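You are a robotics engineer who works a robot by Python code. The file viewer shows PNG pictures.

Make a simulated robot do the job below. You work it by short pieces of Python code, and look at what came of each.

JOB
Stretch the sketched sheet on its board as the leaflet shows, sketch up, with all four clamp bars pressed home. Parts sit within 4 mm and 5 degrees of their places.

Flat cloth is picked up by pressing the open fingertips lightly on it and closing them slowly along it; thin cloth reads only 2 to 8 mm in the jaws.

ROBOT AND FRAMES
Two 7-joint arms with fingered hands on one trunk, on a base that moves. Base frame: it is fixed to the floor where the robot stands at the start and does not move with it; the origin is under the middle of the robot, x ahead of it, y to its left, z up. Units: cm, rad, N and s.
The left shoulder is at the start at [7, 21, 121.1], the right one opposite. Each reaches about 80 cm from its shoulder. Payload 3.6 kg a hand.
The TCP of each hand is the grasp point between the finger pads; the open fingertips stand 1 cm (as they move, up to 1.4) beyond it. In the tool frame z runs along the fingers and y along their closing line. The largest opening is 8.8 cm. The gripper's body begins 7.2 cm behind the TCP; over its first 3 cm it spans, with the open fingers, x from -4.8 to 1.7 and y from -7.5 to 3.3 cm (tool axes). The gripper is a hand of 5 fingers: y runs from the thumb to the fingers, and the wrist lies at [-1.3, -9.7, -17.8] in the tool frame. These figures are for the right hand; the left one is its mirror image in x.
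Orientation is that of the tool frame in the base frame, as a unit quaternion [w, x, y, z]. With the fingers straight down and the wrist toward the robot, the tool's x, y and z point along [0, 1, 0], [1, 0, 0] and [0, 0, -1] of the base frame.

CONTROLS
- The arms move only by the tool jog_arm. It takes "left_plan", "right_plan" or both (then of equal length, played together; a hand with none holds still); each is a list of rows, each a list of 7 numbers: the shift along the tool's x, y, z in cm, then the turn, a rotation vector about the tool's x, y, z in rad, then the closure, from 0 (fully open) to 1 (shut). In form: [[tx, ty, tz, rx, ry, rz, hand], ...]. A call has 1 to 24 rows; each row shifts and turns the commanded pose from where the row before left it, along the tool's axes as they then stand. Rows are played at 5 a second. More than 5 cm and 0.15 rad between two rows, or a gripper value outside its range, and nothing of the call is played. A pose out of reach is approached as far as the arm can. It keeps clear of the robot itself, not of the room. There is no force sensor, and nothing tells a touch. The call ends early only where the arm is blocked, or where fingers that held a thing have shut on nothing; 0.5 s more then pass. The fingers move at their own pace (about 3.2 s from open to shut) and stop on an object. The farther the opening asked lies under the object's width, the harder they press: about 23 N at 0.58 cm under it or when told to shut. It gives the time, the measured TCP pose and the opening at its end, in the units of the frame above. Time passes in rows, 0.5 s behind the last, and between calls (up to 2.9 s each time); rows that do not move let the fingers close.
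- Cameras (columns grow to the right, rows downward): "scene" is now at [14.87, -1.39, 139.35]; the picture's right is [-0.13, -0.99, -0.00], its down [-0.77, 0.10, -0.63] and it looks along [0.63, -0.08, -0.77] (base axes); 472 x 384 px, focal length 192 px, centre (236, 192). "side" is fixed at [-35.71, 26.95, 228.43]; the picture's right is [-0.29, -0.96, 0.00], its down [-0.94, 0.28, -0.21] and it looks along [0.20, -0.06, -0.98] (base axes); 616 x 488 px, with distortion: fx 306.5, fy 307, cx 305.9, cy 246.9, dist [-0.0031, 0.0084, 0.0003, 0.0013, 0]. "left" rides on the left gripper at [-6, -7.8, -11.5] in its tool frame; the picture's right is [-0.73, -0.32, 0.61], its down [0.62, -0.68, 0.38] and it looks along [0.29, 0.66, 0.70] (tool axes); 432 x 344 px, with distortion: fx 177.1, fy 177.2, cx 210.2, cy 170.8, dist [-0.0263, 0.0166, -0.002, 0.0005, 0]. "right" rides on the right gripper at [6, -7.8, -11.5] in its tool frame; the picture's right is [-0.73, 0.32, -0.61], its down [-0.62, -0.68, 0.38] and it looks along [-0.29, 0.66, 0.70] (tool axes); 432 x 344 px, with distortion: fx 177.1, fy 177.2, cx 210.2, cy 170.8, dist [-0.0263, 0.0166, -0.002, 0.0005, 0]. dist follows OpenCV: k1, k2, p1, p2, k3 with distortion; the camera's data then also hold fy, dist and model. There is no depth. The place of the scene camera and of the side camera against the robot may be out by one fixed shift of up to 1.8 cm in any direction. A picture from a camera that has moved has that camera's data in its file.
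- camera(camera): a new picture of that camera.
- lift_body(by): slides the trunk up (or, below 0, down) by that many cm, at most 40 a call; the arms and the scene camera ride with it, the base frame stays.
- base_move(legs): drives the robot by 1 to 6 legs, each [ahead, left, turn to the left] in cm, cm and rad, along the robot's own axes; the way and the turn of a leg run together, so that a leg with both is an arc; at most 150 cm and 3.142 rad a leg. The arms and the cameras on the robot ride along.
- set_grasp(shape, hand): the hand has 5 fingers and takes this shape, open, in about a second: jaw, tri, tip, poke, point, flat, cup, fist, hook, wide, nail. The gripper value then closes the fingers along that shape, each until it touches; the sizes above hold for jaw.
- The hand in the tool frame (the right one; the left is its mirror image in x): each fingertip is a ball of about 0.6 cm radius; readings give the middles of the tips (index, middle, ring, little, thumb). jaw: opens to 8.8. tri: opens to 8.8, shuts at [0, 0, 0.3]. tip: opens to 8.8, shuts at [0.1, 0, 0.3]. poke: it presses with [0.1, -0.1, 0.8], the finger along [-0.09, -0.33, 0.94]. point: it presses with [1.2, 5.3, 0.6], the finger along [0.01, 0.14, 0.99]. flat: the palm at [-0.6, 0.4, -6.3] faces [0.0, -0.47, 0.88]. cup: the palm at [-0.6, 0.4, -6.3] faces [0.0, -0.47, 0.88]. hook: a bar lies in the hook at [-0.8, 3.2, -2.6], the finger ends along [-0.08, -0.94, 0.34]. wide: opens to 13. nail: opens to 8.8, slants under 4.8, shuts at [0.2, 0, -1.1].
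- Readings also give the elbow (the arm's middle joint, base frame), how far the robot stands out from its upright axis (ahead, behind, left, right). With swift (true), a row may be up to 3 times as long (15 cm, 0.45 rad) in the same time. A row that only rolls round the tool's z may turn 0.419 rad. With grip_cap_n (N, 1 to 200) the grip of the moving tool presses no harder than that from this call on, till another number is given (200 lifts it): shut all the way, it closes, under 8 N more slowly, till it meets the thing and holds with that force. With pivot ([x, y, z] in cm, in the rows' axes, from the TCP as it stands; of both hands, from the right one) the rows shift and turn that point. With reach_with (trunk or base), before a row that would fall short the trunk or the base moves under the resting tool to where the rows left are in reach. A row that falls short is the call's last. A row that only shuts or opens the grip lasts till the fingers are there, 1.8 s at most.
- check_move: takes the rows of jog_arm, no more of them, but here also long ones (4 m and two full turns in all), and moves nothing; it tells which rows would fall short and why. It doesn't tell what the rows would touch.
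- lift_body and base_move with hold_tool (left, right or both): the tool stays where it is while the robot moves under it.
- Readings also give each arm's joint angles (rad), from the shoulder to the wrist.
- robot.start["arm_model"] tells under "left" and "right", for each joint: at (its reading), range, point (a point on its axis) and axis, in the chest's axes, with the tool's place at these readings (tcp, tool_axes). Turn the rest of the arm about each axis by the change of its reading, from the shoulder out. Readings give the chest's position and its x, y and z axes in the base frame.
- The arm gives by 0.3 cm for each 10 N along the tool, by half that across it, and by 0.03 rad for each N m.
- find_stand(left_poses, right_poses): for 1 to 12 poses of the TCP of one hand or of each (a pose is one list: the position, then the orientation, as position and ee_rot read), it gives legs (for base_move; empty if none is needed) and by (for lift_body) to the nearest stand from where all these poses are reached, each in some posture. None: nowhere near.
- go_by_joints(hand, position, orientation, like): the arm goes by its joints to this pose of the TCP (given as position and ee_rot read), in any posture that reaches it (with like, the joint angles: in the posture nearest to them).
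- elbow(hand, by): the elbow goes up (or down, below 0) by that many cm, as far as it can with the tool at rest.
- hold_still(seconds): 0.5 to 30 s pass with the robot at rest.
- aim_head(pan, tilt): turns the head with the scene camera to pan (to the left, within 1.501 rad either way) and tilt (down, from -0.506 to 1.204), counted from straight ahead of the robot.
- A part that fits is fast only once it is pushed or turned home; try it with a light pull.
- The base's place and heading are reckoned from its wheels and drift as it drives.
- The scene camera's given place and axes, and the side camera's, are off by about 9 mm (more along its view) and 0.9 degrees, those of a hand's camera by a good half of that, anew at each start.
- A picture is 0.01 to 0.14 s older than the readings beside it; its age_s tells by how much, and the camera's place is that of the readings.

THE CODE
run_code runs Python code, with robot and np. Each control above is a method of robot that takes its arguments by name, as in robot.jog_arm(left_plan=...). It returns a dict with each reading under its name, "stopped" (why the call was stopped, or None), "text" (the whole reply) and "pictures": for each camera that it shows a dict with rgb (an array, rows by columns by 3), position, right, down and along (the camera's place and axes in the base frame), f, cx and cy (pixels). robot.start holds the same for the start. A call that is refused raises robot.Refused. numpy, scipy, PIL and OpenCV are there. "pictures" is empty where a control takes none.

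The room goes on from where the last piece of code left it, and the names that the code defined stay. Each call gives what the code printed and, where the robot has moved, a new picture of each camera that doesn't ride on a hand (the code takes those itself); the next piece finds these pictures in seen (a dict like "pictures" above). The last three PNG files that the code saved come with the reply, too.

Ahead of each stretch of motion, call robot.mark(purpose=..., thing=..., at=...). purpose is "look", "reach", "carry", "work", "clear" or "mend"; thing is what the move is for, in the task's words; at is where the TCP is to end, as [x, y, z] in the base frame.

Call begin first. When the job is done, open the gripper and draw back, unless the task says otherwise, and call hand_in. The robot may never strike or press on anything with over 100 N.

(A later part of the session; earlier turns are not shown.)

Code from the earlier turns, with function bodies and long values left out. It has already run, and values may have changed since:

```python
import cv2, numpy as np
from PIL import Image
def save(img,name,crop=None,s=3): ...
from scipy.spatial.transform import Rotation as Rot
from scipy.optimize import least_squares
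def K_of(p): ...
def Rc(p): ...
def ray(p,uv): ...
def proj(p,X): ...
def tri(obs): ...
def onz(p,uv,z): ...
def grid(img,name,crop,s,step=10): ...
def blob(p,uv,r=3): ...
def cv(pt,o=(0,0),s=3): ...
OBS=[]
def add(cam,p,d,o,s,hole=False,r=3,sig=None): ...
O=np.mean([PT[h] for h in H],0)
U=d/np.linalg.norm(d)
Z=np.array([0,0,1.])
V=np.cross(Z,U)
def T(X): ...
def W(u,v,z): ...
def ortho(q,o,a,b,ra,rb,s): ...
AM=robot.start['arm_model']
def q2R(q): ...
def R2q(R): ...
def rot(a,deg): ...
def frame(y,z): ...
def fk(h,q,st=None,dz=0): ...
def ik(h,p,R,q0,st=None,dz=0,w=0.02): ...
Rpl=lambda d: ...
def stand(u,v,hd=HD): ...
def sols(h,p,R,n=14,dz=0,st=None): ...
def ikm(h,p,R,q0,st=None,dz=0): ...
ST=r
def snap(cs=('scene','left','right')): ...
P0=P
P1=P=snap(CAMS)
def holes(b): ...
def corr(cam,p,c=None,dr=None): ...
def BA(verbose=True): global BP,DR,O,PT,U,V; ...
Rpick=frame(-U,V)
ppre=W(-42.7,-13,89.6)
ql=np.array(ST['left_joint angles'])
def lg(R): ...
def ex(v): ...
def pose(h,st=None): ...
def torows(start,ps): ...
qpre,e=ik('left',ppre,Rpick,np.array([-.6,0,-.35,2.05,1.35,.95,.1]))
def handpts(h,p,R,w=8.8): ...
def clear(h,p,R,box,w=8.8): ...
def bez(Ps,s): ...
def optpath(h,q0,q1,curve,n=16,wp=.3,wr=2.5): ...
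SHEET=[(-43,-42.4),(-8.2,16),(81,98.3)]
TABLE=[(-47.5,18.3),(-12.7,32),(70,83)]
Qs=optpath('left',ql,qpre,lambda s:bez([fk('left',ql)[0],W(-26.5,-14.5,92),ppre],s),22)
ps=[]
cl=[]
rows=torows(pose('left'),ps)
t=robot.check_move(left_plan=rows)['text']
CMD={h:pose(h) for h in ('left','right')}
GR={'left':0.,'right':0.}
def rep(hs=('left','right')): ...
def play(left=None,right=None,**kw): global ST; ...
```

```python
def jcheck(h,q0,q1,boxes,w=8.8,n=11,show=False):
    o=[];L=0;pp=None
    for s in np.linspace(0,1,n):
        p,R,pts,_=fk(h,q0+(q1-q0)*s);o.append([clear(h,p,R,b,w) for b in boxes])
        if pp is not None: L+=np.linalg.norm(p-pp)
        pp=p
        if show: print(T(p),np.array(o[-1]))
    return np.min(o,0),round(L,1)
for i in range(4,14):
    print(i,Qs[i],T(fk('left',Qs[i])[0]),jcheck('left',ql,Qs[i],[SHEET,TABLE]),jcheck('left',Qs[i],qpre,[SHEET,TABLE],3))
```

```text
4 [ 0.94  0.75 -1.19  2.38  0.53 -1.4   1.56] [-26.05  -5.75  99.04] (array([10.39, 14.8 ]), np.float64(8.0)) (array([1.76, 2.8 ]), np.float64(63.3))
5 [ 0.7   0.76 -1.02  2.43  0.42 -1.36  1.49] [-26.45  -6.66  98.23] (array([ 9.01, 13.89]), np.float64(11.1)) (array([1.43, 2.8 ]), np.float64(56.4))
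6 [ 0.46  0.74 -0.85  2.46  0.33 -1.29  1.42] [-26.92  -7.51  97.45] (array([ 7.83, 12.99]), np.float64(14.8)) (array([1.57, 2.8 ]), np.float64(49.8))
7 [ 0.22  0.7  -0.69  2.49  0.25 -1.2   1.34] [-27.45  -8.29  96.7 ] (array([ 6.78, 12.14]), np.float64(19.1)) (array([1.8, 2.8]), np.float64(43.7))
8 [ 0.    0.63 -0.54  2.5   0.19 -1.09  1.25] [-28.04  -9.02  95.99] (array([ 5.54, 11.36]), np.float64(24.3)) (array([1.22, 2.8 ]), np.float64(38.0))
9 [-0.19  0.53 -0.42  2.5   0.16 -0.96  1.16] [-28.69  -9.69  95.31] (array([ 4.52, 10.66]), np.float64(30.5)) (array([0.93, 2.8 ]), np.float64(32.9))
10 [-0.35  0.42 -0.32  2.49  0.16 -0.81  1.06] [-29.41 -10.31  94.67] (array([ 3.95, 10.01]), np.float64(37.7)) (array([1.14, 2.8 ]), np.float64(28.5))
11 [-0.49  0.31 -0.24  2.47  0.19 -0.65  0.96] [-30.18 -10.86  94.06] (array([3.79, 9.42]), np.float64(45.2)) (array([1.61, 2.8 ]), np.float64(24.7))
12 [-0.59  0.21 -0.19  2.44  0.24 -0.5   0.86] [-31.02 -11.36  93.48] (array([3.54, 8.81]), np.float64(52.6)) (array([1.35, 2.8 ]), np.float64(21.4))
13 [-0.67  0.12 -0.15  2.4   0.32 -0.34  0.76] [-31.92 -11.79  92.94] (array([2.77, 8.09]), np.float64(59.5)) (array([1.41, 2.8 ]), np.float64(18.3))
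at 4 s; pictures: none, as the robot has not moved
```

```python
from scipy.optimize import minimize
def clear(h,p,R,box,w=8.8):
    X,r=handpts(h,p,R,w);X=np.c_[(X-O)@U,(X-O)@V,X[:,2]];b=np.array(box,float)
    return (np.linalg.norm(X-np.clip(X,b[:,0],b[:,1]),axis=1)-r).min()
ppre=W(-42.7,-13.5,89.6)
qpre,e=ik('left',ppre,Rpick,np.array([-.6,0.1,-.42,2.05,1.35,1.05,.1]))
lo,hi=np.array(AM['left']['range']).T
def cost(q):
    c1,L1=jcheck('left',ql,q,[SHEET,TABLE]);c2,L2=jcheck('left',q,qpre,[SHEET,TABLE])
    return L1+L2+30*(max(0,3.5-c1[0])+max(0,3.5-c2[0])+max(0,2.5-c2[1])+max(0,3-c1[1]))+6*(np.linalg.norm(q-ql)+np.linalg.norm(q-qpre))
s=minimize(cost,np.array([.3,.9,-.7,2.3,.8,-.6,1.1]),method='SLSQP',bounds=list(zip(lo+.1,hi-.1)),options=dict(maxiter=60,eps=1e-3))
qvia=s.x;print(qvia,qpre)
print(jcheck('left',ql,qvia,[SHEET,TABLE],show=True),jcheck('left',qvia,qpre,[SHEET,TABLE],show=True))
print([T(x) for x in fk('left',qvia)[2][[3,5]]])
```

```text
[ 0.29  1.9  -0.76  2.35  0.01  1.04 -0.31] [-0.62  0.1  -0.42  2.06  1.34  1.07  0.13]
[-25.03  -1.52 102.64] [14.26 18.63]
[-23.58  -1.13 102.08] [15.68 18.05]
[-23.79  -0.37 102.55] [13.99 17.82]
[-25.61   0.39 103.48] [11.67 17.79]
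[-28.6    0.63 104.54] [ 9.47 17.93]
[-32.09  -0.07 105.59] [ 7.56 18.38]
[-35.38  -1.92 106.58] [ 5.2  19.27]
[-37.93  -4.94 107.43] [ 5.3  20.09]
[-39.53  -9.04 108.04] [ 6.76 20.15]
[-40.39 -14.11 108.36] [ 8.53 21.44]
[-41.06 -19.98 108.56] [11.73 23.19]
[-41.06 -19.98 108.56] [11.73 23.19]
[-38.36 -18.98 109.22] [10.87 19.79]
[-36.53 -17.73 109.97] [10.6  17.83]
[-35.63 -16.18 110.48] [ 9.9  16.45]
[-35.63 -14.43 110.42] [ 8.22 13.12]
[-36.4  -12.66 109.48] [ 7.05 10.98]
[-37.75 -11.14 107.47] [ 5.69 10.22]
[-39.38 -10.18 104.32] [ 5.33 10.45]
[-40.97 -10.11 100.1 ] [3.5  9.68]
[-42.18 -11.18  95.07] [3.68 7.57]
[-42.7 -13.5  89.6] [6.16 3.09]
(array([ 5.2 , 17.79]), np.float64(35.0)) (array([3.5 , 3.09]), np.float64(33.3))
[array([-72.87, -41.89, 129.48]), array([-60.55, -20.2 , 114.18])]
at 4 s; pictures: none, as the robot has not moved
```

```python
old=AM['left']['range'][3][1]; AM['left']['range'][3][1]=2.42
cands={}
for c in [(-27,-15,98),(-27,-17,98),(-28,-16,96),(-29,-18,96),(-25,-14,100),(-30,-18,100)]:
    Qs=optpath('left',ql,qpre,lambda s:bez([fk('left',ql)[0],W(*c),ppre],s),22)
    ps=[(fk('left',q)[0],fk('left',q)[1],min(.66,.06*(i+1))) for i,q in enumerate(Qs[1:])]
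    cl=np.min([(clear('left',p,R,SHEET,5),clear('left',p,R,TABLE)) for p,R,g in ps],0)
    rows=torows(pose('left'),ps);cands[c]=ps
    print(c,cl,np.linalg.norm(np.array(rows)[:,3:6],axis=1).max().round(3),Qs[np.argmin(abs(Qs[:,5]))],robot.check_move(left_plan=rows)['text'][:110])
AM['left']['range'][3][1]=old
```

```text
(-27, -15, 98) [2.64 3.09] 0.139 [-0.67  0.38 -0.18  2.33  0.81 -0.    0.58] left hand would fall short: row 21 (row 21: the arm would meet the robot's body; short by 1.2 cm and 0.105 rad
(-27, -17, 98) [3.05 3.09] 0.141 [-0.69  0.44 -0.2   2.34  0.87  0.05  0.57] left hand would fall short: row 22 (row 22: the arm would meet the robot's body; short by 1.5 cm and 0.122 rad
(-28, -16, 96) [2.53 3.09] 0.138 [-0.69  0.39 -0.17  2.33  0.82  0.01  0.58] left hand would fall short: row 21 (row 21: the arm would meet the robot's body; short by 1.3 cm and 0.122 rad
(-29, -18, 96) [2.62 3.09] 0.14 [-0.72  0.47 -0.18  2.33  0.89  0.06  0.57] left hand would fall short: row 21 (row 21: the arm would meet the robot's body; short by 1.1 cm and 0.122 rad
(-25, -14, 100) [3.1  3.09] 0.14 [-0.64  0.35 -0.2   2.34  0.79 -0.02  0.58] left hand would fall short: row 21 (row 21: the arm would meet the robot's body; short by 0.5 cm and 0.052 rad
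(-30, -18, 100) [2.14 3.09] 0.143 [-0.65  0.65 -0.17  2.38  0.96  0.01  0.63] every row is in reach
left fingertips at the last pose, as now bent (base frame): [[31.0, 13.8, 90.2], [31.1,
at 4 s; pictures: scene, side
```

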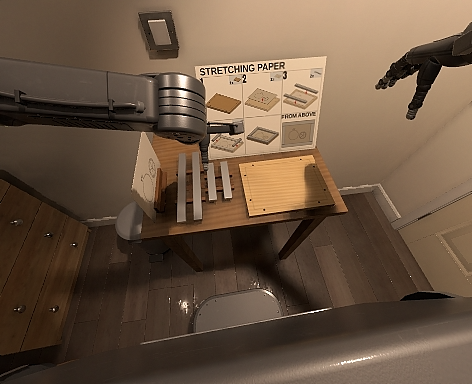

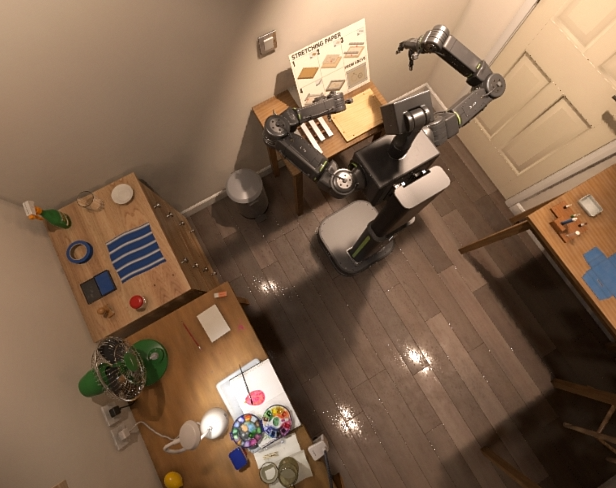

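```python
AM['left']['range'][3][1]=2.42
best=(2.14,(-30,-18,100))
for c in [(-31,-21,103),(-30,-21,101),(-29,-19,103),(-31,-24,103)]:
    Qs=optpath('left',ql,qpre,lambda s:bez([fk('left',ql)[0],W(*c),ppre],s),23)
    ps=[(fk('left',q)[0],fk('left',q)[1],min(.66,.06*(i+1))) for i,q in enumerate(Qs[1:])]
    cl=np.min([(clear('left',p,R,SHEET,5),clear('left',p,R,TABLE)) for p,R,g in ps],0)
    rows=torows(pose('left'),ps);cands[c]=ps;t=robot.check_move(left_plan=rows)['text'];m=np.linalg.norm(np.array(rows)[:,3:6],axis=1).max()
    print(c,cl,m.round(3),t[:110])
    if t.startswith('every') and cl[0]>best[0] and m<.15: best=(cl[0],c)
AM['left']['range'][3][1]=old
print(best)
robot.mark(purpose='reach',thing='sketched sheet',at=[float(x) for x in W(-42.7,-7,89.6)])
r=play(left=cands[best[1]]);print(r['text'])
P2=P=snap();save(P['left']['rgb'],'a.png')
```

```text
(-31, -21, 103) [2.39 3.09] 0.148 every row is in reach
left fingertips at the last pose, as now bent (base frame): [[31.1, 13.8, 90.2], [31.1, 
(-30, -21, 101) [2.82 3.09] 0.147 every row is in reach
left fingertips at the last pose, as now bent (base frame): [[31.0, 13.8, 90.2], [31.1, 
(-29, -19, 103) [2.8  3.09] 0.143 every row is in reach
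left fingertips at the last pose, as now bent (base frame): [[31.1, 13.8, 90.2], [31.1, 
(-31, -24, 103) [3.43 3.09] 0.154 every row is in reach
left fingertips at the last pose, as now bent (base frame): [[31.1, 13.8, 90.2], [31.1, 
(np.float64(2.8197617291378734), (-30, -21, 101))
t 11.0 stopped None chest [4.06, -20.22, 121.05]
left [-42.84 -13.8   89.71] err [-0.14 -0.3   0.11] [ 0.32  0.04 -0.03] w 2.93 [-0.632, 0.119, -0.417, 2.072, 1.346, 1.073, 0.14]
time_s: 11.0
left_position: [31.95, 8.96, 89.71]
left_ee_rot: [0.701, -0.09, 0.701, 0.094]
left_gripper_width: 2.93
left_shape: jaw
left_fingertips: [[-0.49, 2.1, 0.38], [0.86, 2.13, 0.33], [2.39, 2.09, -0.05], [3.61, 2.3, -1.08], [0.08, -2.12, 0.23]]
left_joint angles: [-0.632, 0.119, -0.417, 2.072, 1.346, 1.073, 0.14]
left_elbow: [-10.91, 0.58, 94.93]
right_position: [56.35, -43.74, 113.38]
right_ee_rot: [-0.001, 0.608, 0.794, 0.001]
right_gripper_width: 8.76
right_shape: jaw
right_fingertips: [[0.5, 4.9, 0.21], [-0.95, 4.99, 0.31], [-2.29, 5.02, -0.03], [-3.6, 4.77, -1.6], [-0.01, -5.02, 0.15]]
right_joint angles: [0.74, 1.48, -0.34, 2.133, -1.78, 1.412, -2.541]
right_elbow: [28.4, -66.66, 120.13]
left joints allow a turn about the tool's z of: [4.363, -1.396]
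trunk travel left (down, up): [-74.7, 19.3]
robot x, y, heading: [3.86, -20.16, 0.265]
stands out: [51.0, 26.7, 29.7, 58.5]
chest position: [4.06, -20.22, 121.05]
chest axes: [[0.9656, 0.2602, -0.0007], [-0.2602, 0.9656, 0.0012], [0.001, -0.001, 1.0]]
head pan, tilt: [-0.15, 0.998]
at 11 s; pictures: scene, side, a.png
```

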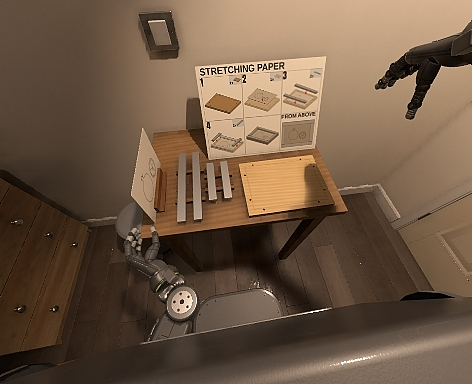

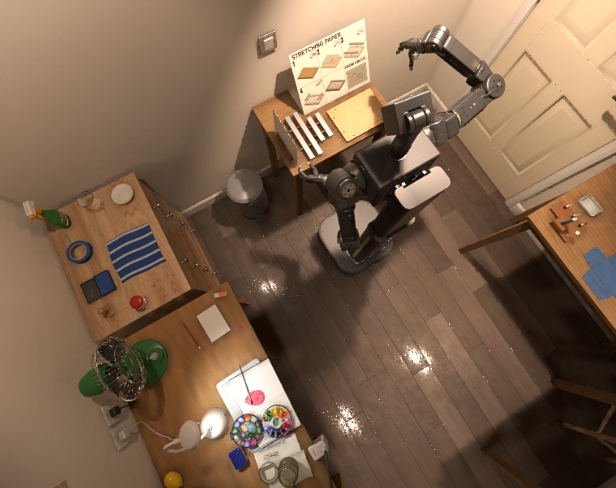

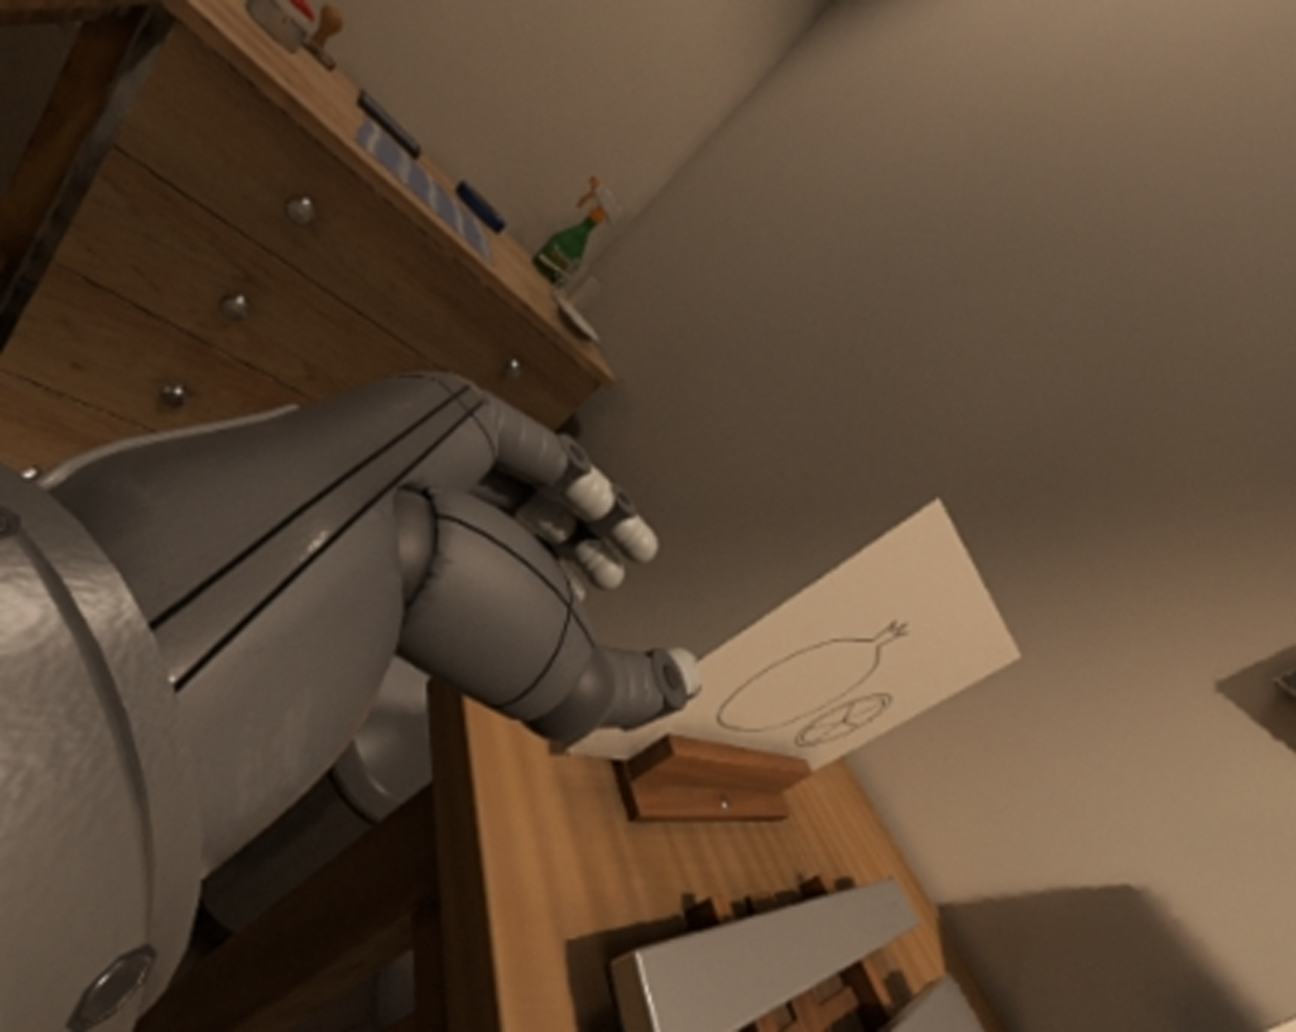

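```python
grid(P2['left']['rgb'],'a.png',(175,155,350,344),7)
grid(P2['scene']['rgb'],'b.png',(125,120,245,230),10)
def tiles(items,name,r=14,s=12):
    ims=[]
    for p,uv in items:
        x0,y0=int(uv[0])-r,int(uv[1])-r
        im=cv2.copyMakeBorder(p['rgb'],40,40,40,40,0)[y0+40:y0+2*r+40,x0+40:x0+2*r+40]
        im=cv2.resize(np.ascontiguousarray(im),None,fx=s,fy=s,interpolation=cv2.INTER_CUBIC)
        cv2.putText(im,f'{x0},{y0}',(3,12),0,.4,(0,255,255),1)
        cv2.circle(im,(int((uv[0]-x0+.5)*s),int((uv[1]-y0+.5)*s)),2,(255,0,0),-1);ims.append(im)
    while len(ims)%4: ims.append(ims[0]*0)
    Image.fromarray(np.vstack([np.hstack(ims[i:i+4]) for i in range(0,len(ims),4)])).save(name)
tiles([(P0['left'],(204,272)),(P1['left'],(160,276)),(P2['left'],(298,209))],'c.png')
```

```text
at 11 s; pictures: a.png, b.png, c.png
```

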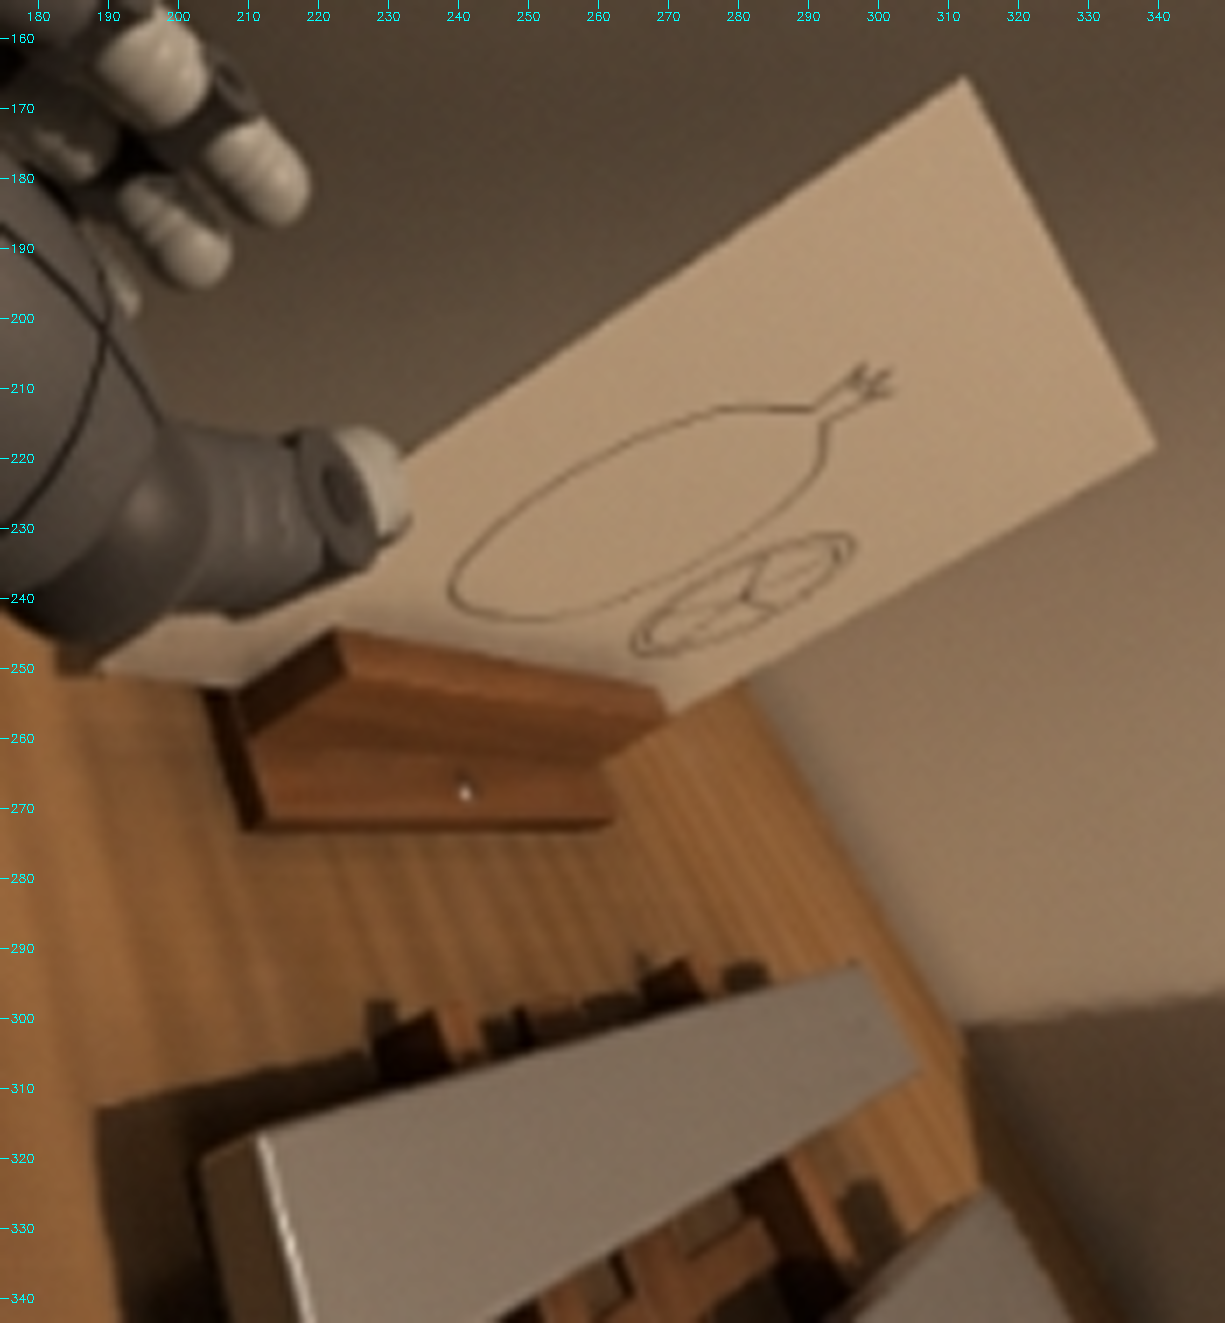

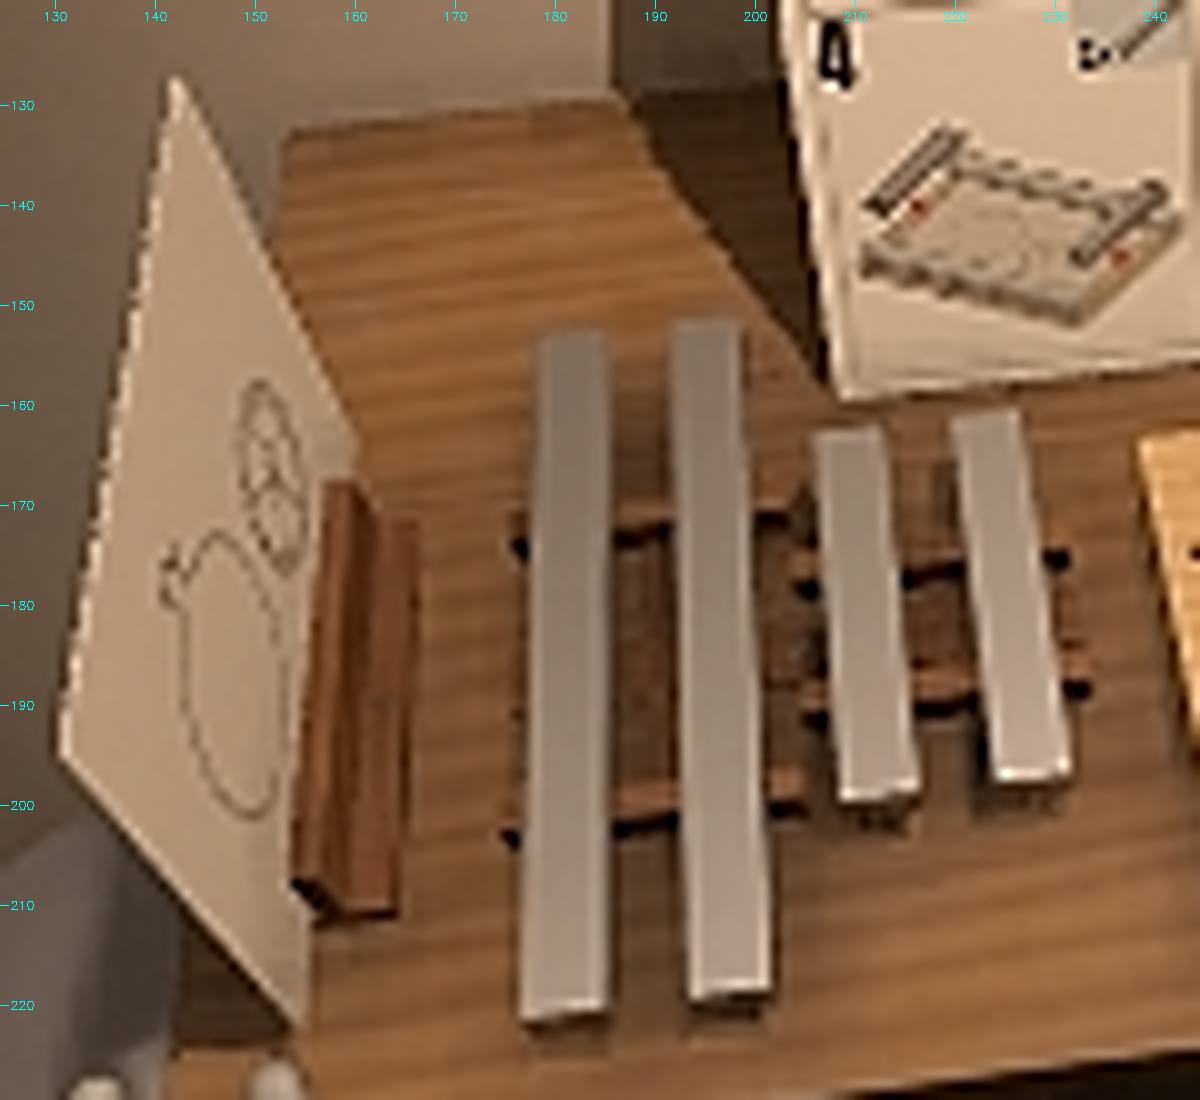

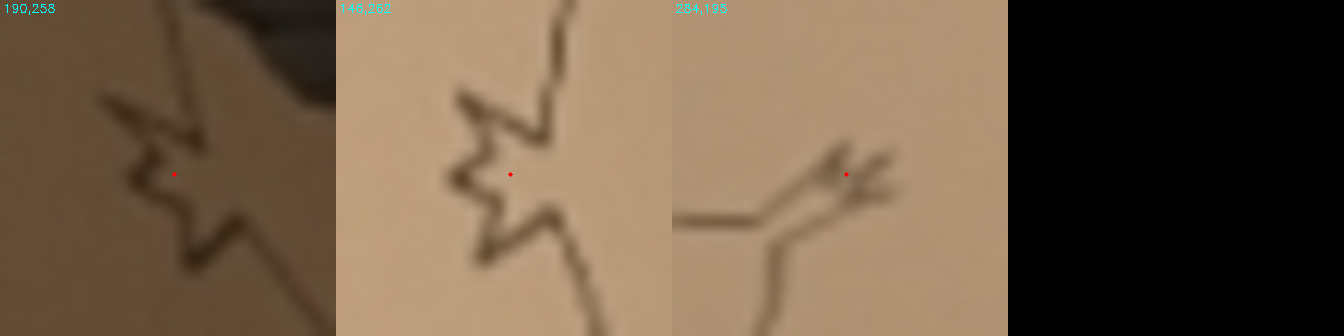

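```python
add('left',P2['left'],dict(sNT=(966,73),sFT=(1160,446),A_fl=(860,959),A_fr=(924,1066),A_nl=(260,1135),B_fl=(986,1186)),(175,155),7)
add('left',P2['left'],dict(sNB=(88,672)),(175,155),7,sig=1)
add('scene',P2['scene'],dict(sFT=(174,68),sNT=(57,756),sNB=(304,1036),A_fl=(540,334),A_fr=(606,329),B_fl=(673,322),B_fr=(739,317),C_fl=(812,432),C_fr=(881,425),D_fl=(949,416),D_fr=(1017,408),A_nl=(521,1012),A_nr=(607,1003),B_nl=(689,993),B_nr=(772,983),C_nl=(841,799),C_nr=(918,789),D_nl=(995,780),D_nr=(1071,772),lBL=(837,402)),(125,120),10)
add('left',P0['left'],dict(kN=(242,219),kF=(201,146),kT=(130,181)),(190,258),12)
add('left',P1['left'],dict(kN=(553-336,212),kF=(544-336,142),kT=(449-336,178)),(146,262),12)
add('left',P2['left'],dict(kN=(761-672,221),kF=(777-672,245),kT=(891-672,153)),(284,195),12)
OBS[:]=[o for o in OBS if not(o[1] is P1['scene'] and o[2] in('sNT','sNB'))]
BA()
for k in ['sNT','sFT','sNB','kN','kF','kT','A_nl','A_fl','A_fr']: print(k,T(PT[k]))
print(np.linalg.norm(PT['sNT']-PT['sFT']),np.linalg.norm(PT['sNT']-PT['sNB']))
def tipover(h,p,name,crop=(170,140,260,250),s=9):
    im=cv2.resize(np.ascontiguousarray(p['rgb'][crop[1]:crop[3],crop[0]:crop[2]]),None,fx=s,fy=s,interpolation=cv2.INTER_CUBIC)
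    a,R=pose(h);X=a+np.array(ST[h+'_fingertips'])@R.T
    for q,col in ((p,(255,0,0)),(corr(h,p),(0,255,0))):
        for x,uv in zip(X,proj(q,X)):
            cv2.circle(im,(int((uv[0]-crop[0]+.5)*s),int((uv[1]-crop[1]+.5)*s)),int(.6*177/((x-q['position'])@q['along'])*s),col,1)
    Image.fromarray(im).save(name)
tipover('left',P2['left'],'a.png');rep()
```

```text
scene [-0.95  0.72  1.4 ] [-1.24 -0.2   0.34]
left [ 0.01  0.14 -0.24] [ 0.1  -0.24 -0.04]
right [ 0.42 -0.64 -0.83] [0.27 0.07 0.32]
side [-0.54 -0.19  0.45] [ 0.17  0.13 -0.41]
rms 0.3958235902897951 1.8433468522396221 board [ 56.37 -28.61  82.39   0.26   9.09  12.57] 14.98599236383924 drift [-0.13  0.25] 0.2295904070433866
sd [0.17 0.24 0.22]
sNT [-42.59  -8.2   98.21]
sFT [-42.23  15.93  98.24]
sNB [-43.13  -8.05  81.08]
kN [-42.59  -0.36  93.18]
kF [-42.62   0.56  93.1 ]
kT [-42.6    0.13  94.71]
A_nl [-35.87  -9.49  83.23]
A_fl [-35.42  18.21  83.19]
A_fr [-32.96  17.93  83.34]
24.13241036279831 17.14065260854025
t 11.0 stopped None chest [4.06, -20.22, 121.05]
left [-42.6  -13.87  89.71] err [-0.14 -0.3   0.11] [ 0.32  0.04 -0.03] w 2.93 [-0.632, 0.119, -0.417, 2.072, 1.346, 1.073, 0.14]
right [ 14.61  -3.93 113.38] err [-0.01 -0.17  0.05] [0. 0. 0.] w 8.76 [0.74, 1.48, -0.34, 2.133, -1.78, 1.412, -2.541]
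at 11 s; pictures: a.png
```

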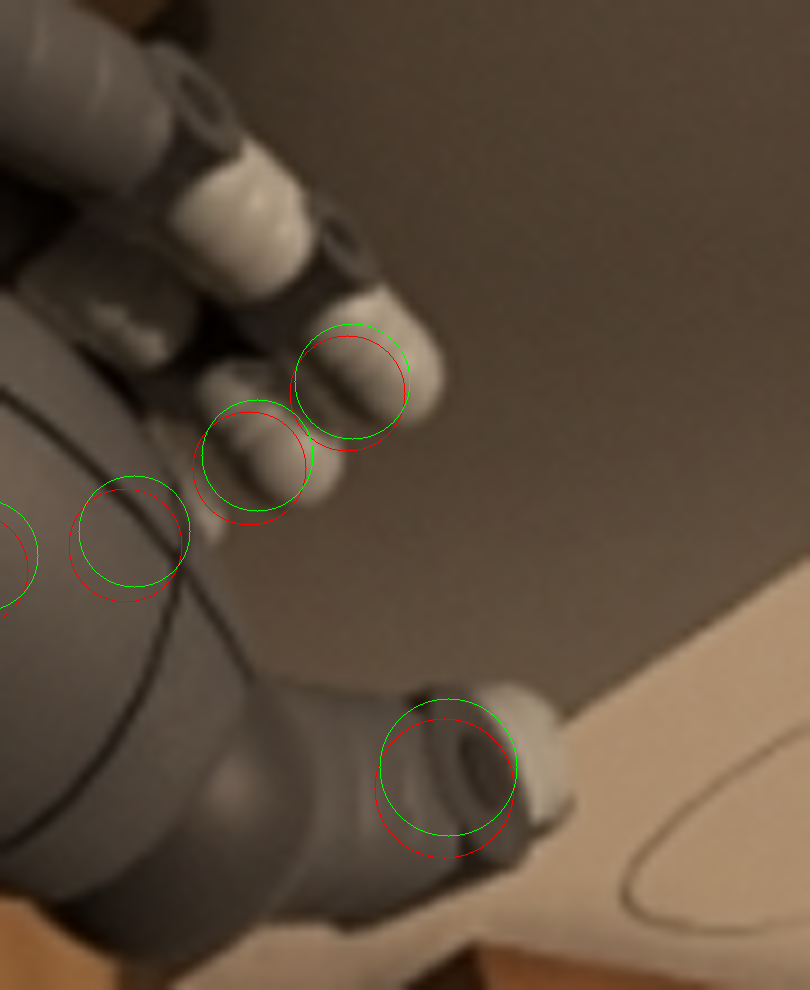

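```python
def tipover(h,p,st,crop=(170,140,260,295),s=7,gain=1.):
    im=cv2.resize(np.ascontiguousarray(p['rgb'][crop[1]:crop[3],crop[0]:crop[2]]),None,fx=s,fy=s,interpolation=cv2.INTER_CUBIC)
    im=(255*(im/255.)**gain).astype(np.uint8)
    a,R=pose(h,st);X=a+np.array(st[h+'_fingertips'])@R.T
    p=dict(p);p['old']=False
    for q,col in ((p,(255,0,0)),(corr(h,p),(0,255,0))):
        for x,uv in zip(X,proj(q,X)):
            cv2.circle(im,(int((uv[0]-crop[0]+.5)*s),int((uv[1]-crop[1]+.5)*s)),int(.6*177/((x-q['position'])@q['along'])*s),col,1)
    return im
Image.fromarray(np.hstack([tipover('left',P0['left'],robot.start,gain=.7),tipover('right',P2['right'],ST,gain=.6)])).save('a.png')
```

```text
at 11 s; pictures: a.png
```

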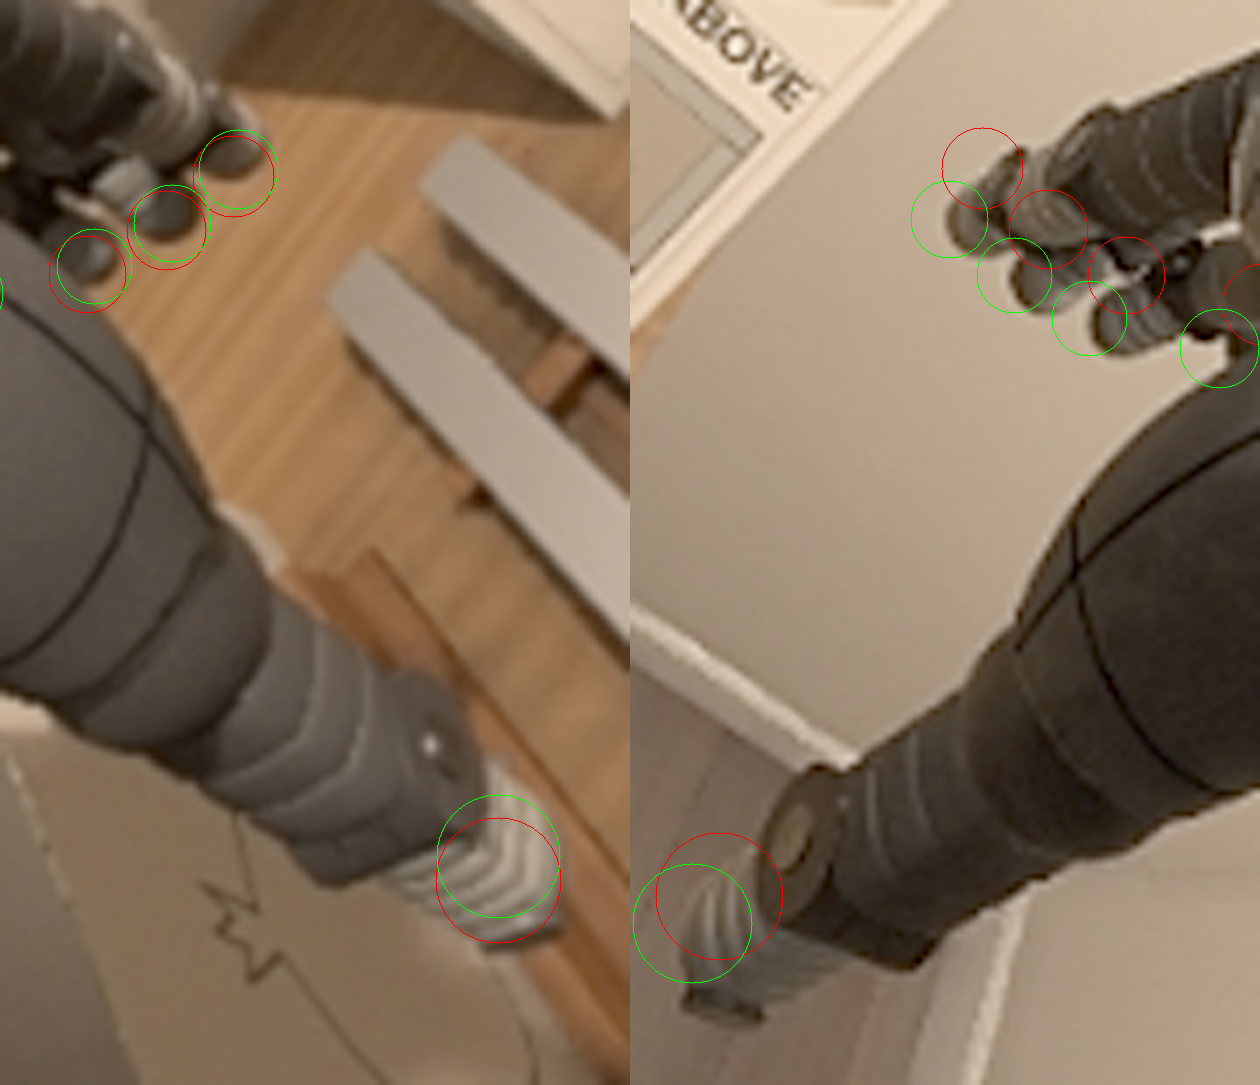

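```python
def sync(*hs):
    for h in hs or ('left','right'): CMD[h]=pose(h)
def sm(s): return 0.5*s+0.5*(3*s*s-2*s**3)
def seg(a,b,n=None,g0=0,g1=None,via=(),step=3.0,ang=.115,ease=True):
    g1=g0 if g1 is None else g1
    w=lg(b[1]@a[1].T);Ps=[a[0],*via,b[0]]
    L=sum(np.linalg.norm(bez(Ps,(i+1)/20)-bez(Ps,i/20)) for i in range(20))
    n=n or max(1,int(np.ceil(max(L/step,np.linalg.norm(w)/ang))))
    out=[]
    for i in range(1,n+1):
        s=sm(i/n) if ease else i/n
        out.append((bez(Ps,s),ex(w*s)@a[1],g0+(g1-g0)*i/n))
    return out
def fl(x): return [round(float(v),2) for v in x]
sx=PT['sFT']-PT['sNT'];sx[2]=0;sx/=np.linalg.norm(sx)
sy=PT['sNT']-PT['sNB'];sy-=sx*(sy@sx);sy/=np.linalg.norm(sy);sy=(sy+.4*Z);sy/=np.linalg.norm(sy);sn=np.cross(sx,sy)
Rpick=frame(-sn,sx);ppick=(PT['sNT']+PT['sNB'])/2+1.0*sx-.08*sn
print(T(ppick))
sync()
robot.mark(purpose='reach',thing='sketched sheet',at=fl(ppick))
play(left=seg(CMD['left'],(ppick,Rpick),6,.66,.76))
P3=P=snap();grid(P['left']['rgb'],'a.png',(150,90,400,344),5)
```

```text
[-42.93  -7.13  89.64]
t 12.7 stopped None chest [4.1, -20.2, 121.01]
left [-42.91  -6.98  89.47] err [ 0.02  0.15 -0.17] [-0.33  0.12  0.  ] w 2.09 [-0.377, 0.201, -0.469, 1.967, 1.548, 1.138, 0.019]
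at 13 s; pictures: scene, side, a.png
```

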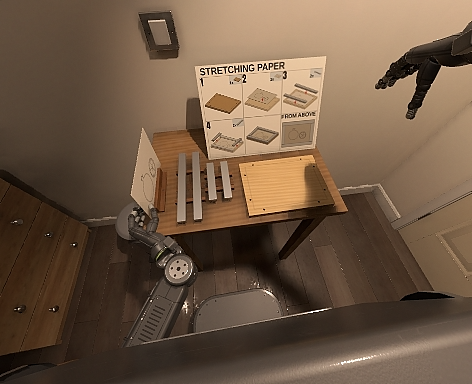

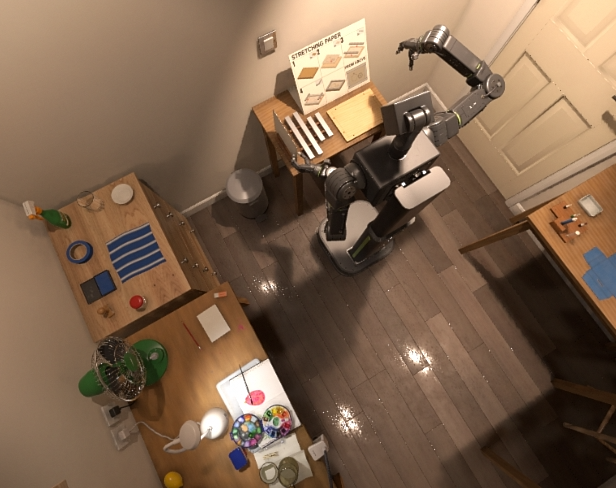

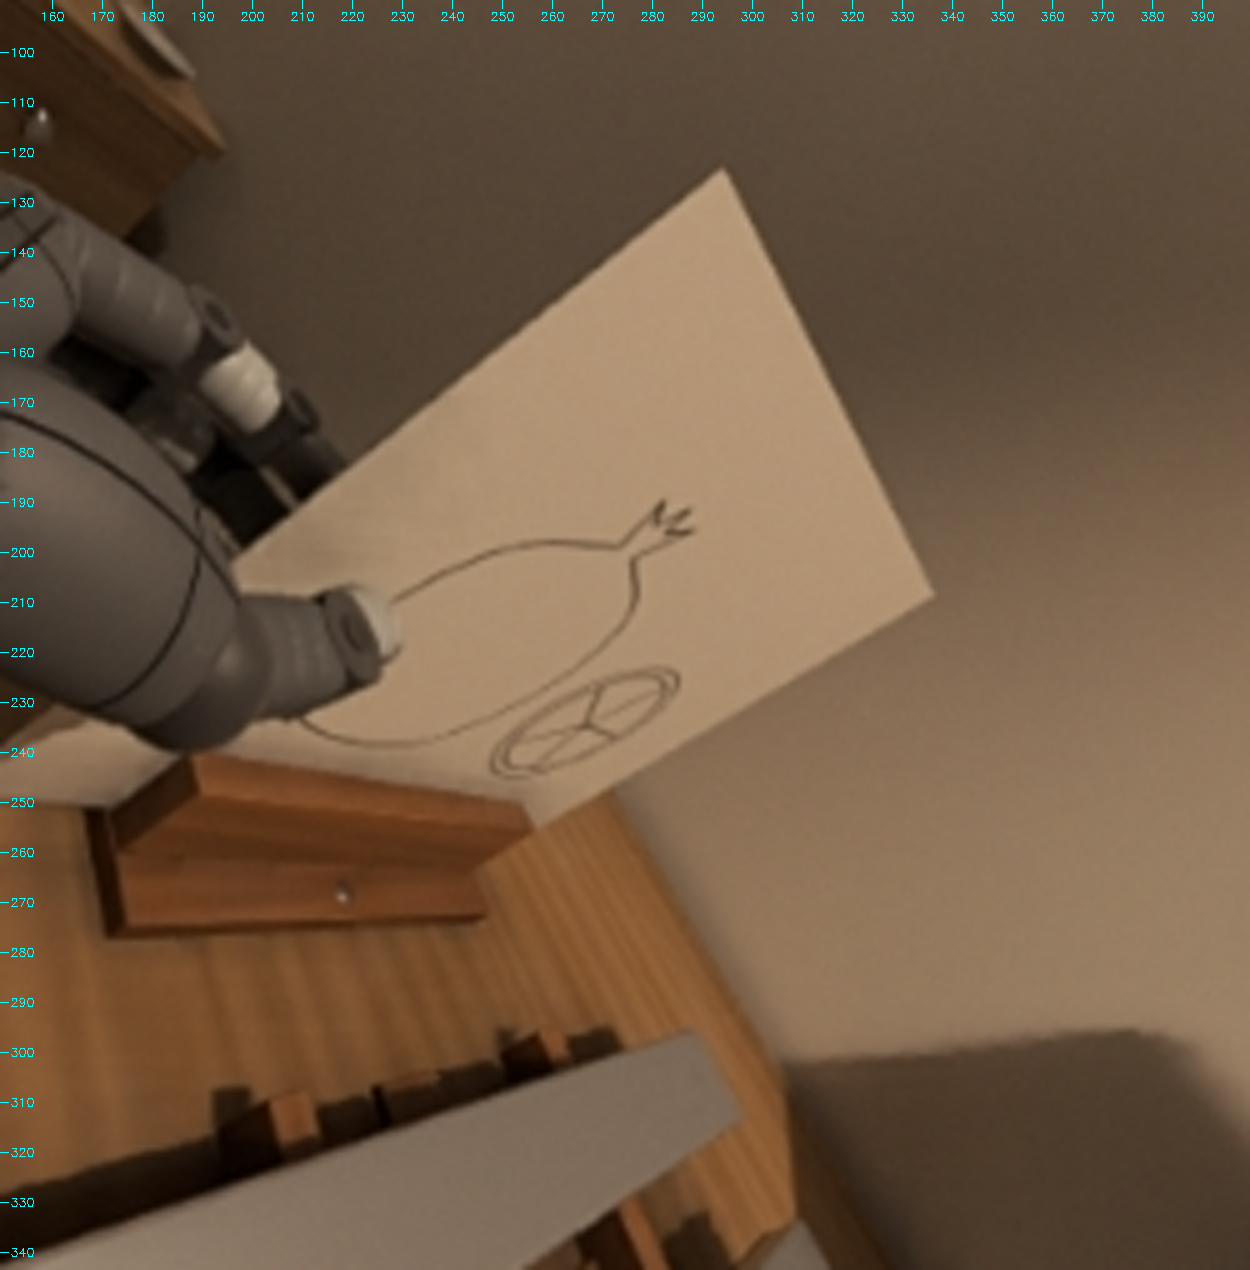

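```python
add('left',P3['left'],dict(sNT=(724,165),sFT=(936,595),A_fl=(696,1028),A_fr=(745,1119),kN=(622,547),kF=(633,559),kT=(691,509)),(150,90),5)
def snap(cs=('scene','left','right')):
    global ST
    out={}
    for c in cs:
        r=robot.camera(camera=c);out[c]=r['pictures'][c]
        if 'left_position' in r: ST=r
        out[c]['st']={k:v for k,v in ST.items() if k!='pictures'}
    return out
robot.mark(purpose='reach',thing='sketched sheet',at=fl(ppick))
play(left=[(*CMD['left'],1.0)]*2)
P4=P=snap();rep(['left']);print(ST['left_fingertips']);grid(P['left']['rgb'],'a.png',(110,90,360,300),5)
```

```text
t 14.6 stopped None chest [3.95, -20.08, 121.08]
left [-43.03  -6.97  89.58] err [-0.11  0.16 -0.06] [-0.26  0.21  0.25] w 0.0 [-0.379, 0.202, -0.468, 1.967, 1.548, 1.138, 0.019]
t 14.6 stopped None chest [3.95, -20.08, 121.08]
left [-43.03  -6.97  89.58] err [-0.11  0.16 -0.06] [-0.26  0.21  0.25] w 0.0 [-0.379, 0.202, -0.468, 1.967, 1.548, 1.138, 0.019]
[[-0.51, 0.23, 0.38], [1.02, 0.34, 0.37], [2.33, 0.44, 0.02], [3.59, 0.49, -1.02], [0.06, -0.37, 0.13]]
at 15 s; pictures: scene, side, a.png
```

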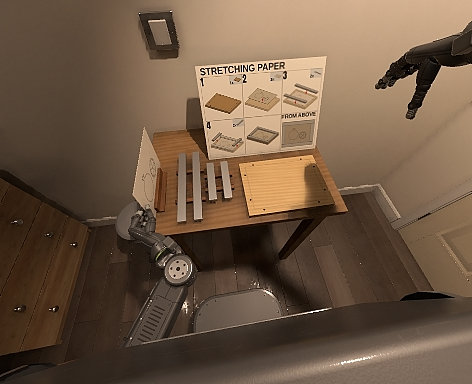

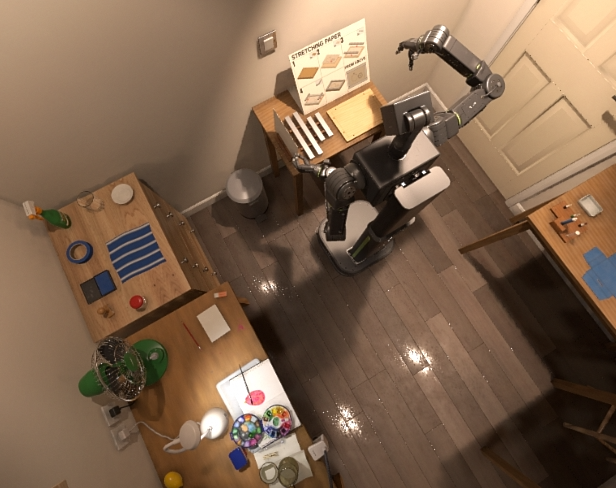

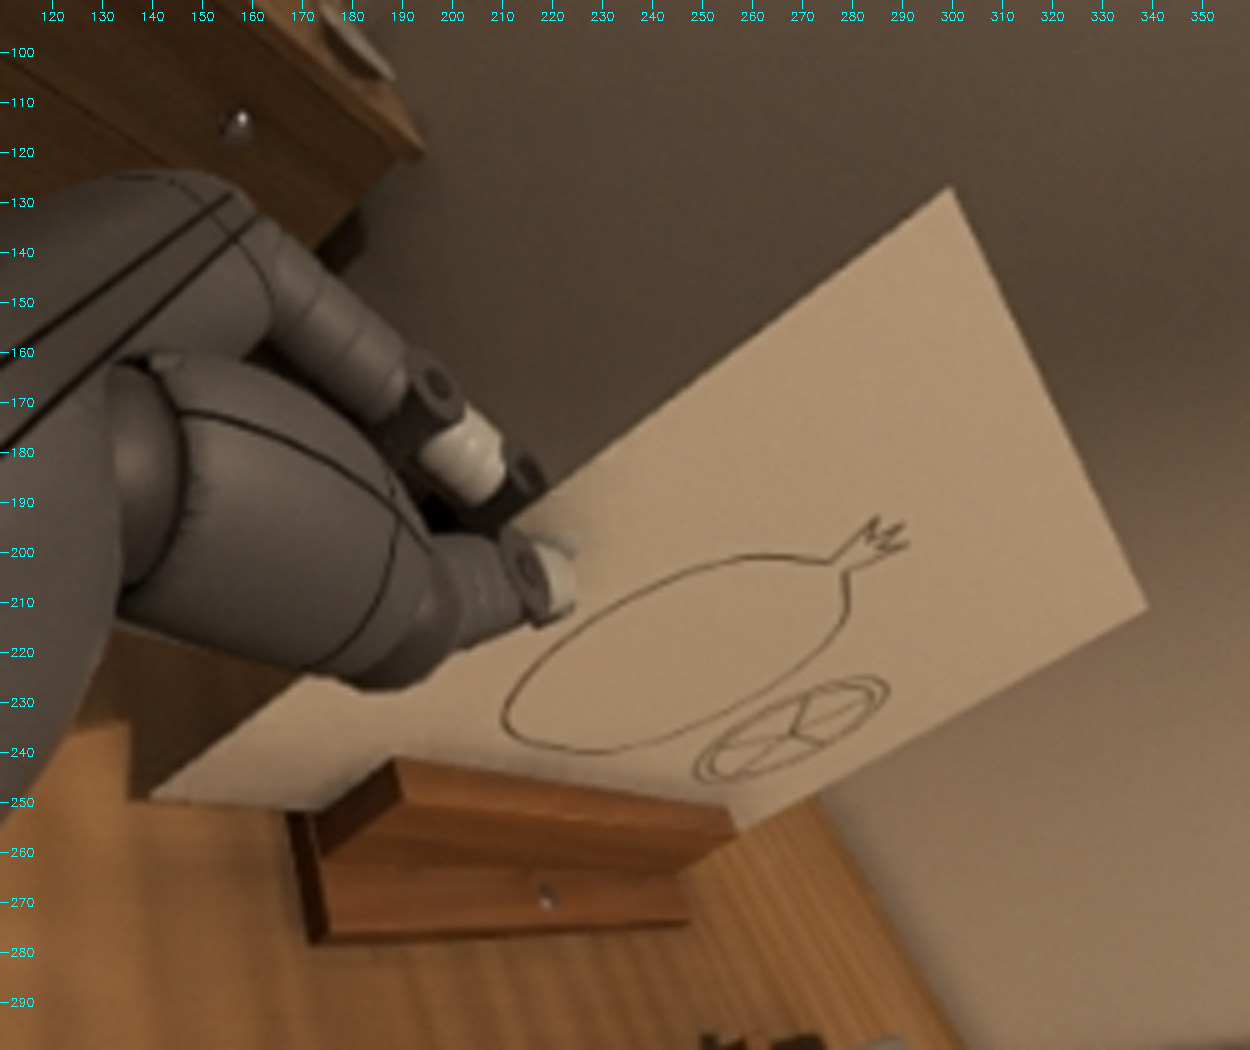

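```python
robot.mark(purpose='carry',thing='sketched sheet',at=fl(W(-11,0,86)))
up=sy+.02*U;up/=np.linalg.norm(up)
play(left=seg(CMD['left'],(CMD['left'][0]+5.5*up,CMD['left'][1]),7,1.0))
P5=P=snap();print(ST['left_fingertips']);grid(P['left']['rgb'],'a.png',(110,90,380,320),5)
```

```text
t 16.6 stopped None chest [3.98, -20.19, 121.12]
left [-42.7   -6.77  95.16] err [-0.01  0.36  0.02] [-0.31 -0.04  0.  ] w 0.0 [-0.391, 0.178, -0.456, 2.157, 1.616, 1.119, -0.187]
[[-0.48, 0.22, 0.35], [1.07, 0.2, 0.31], [2.25, 0.19, -0.09], [3.54, 0.22, -1.02], [-0.08, -0.45, 0.28]]
at 17 s; pictures: scene, side, a.png
```

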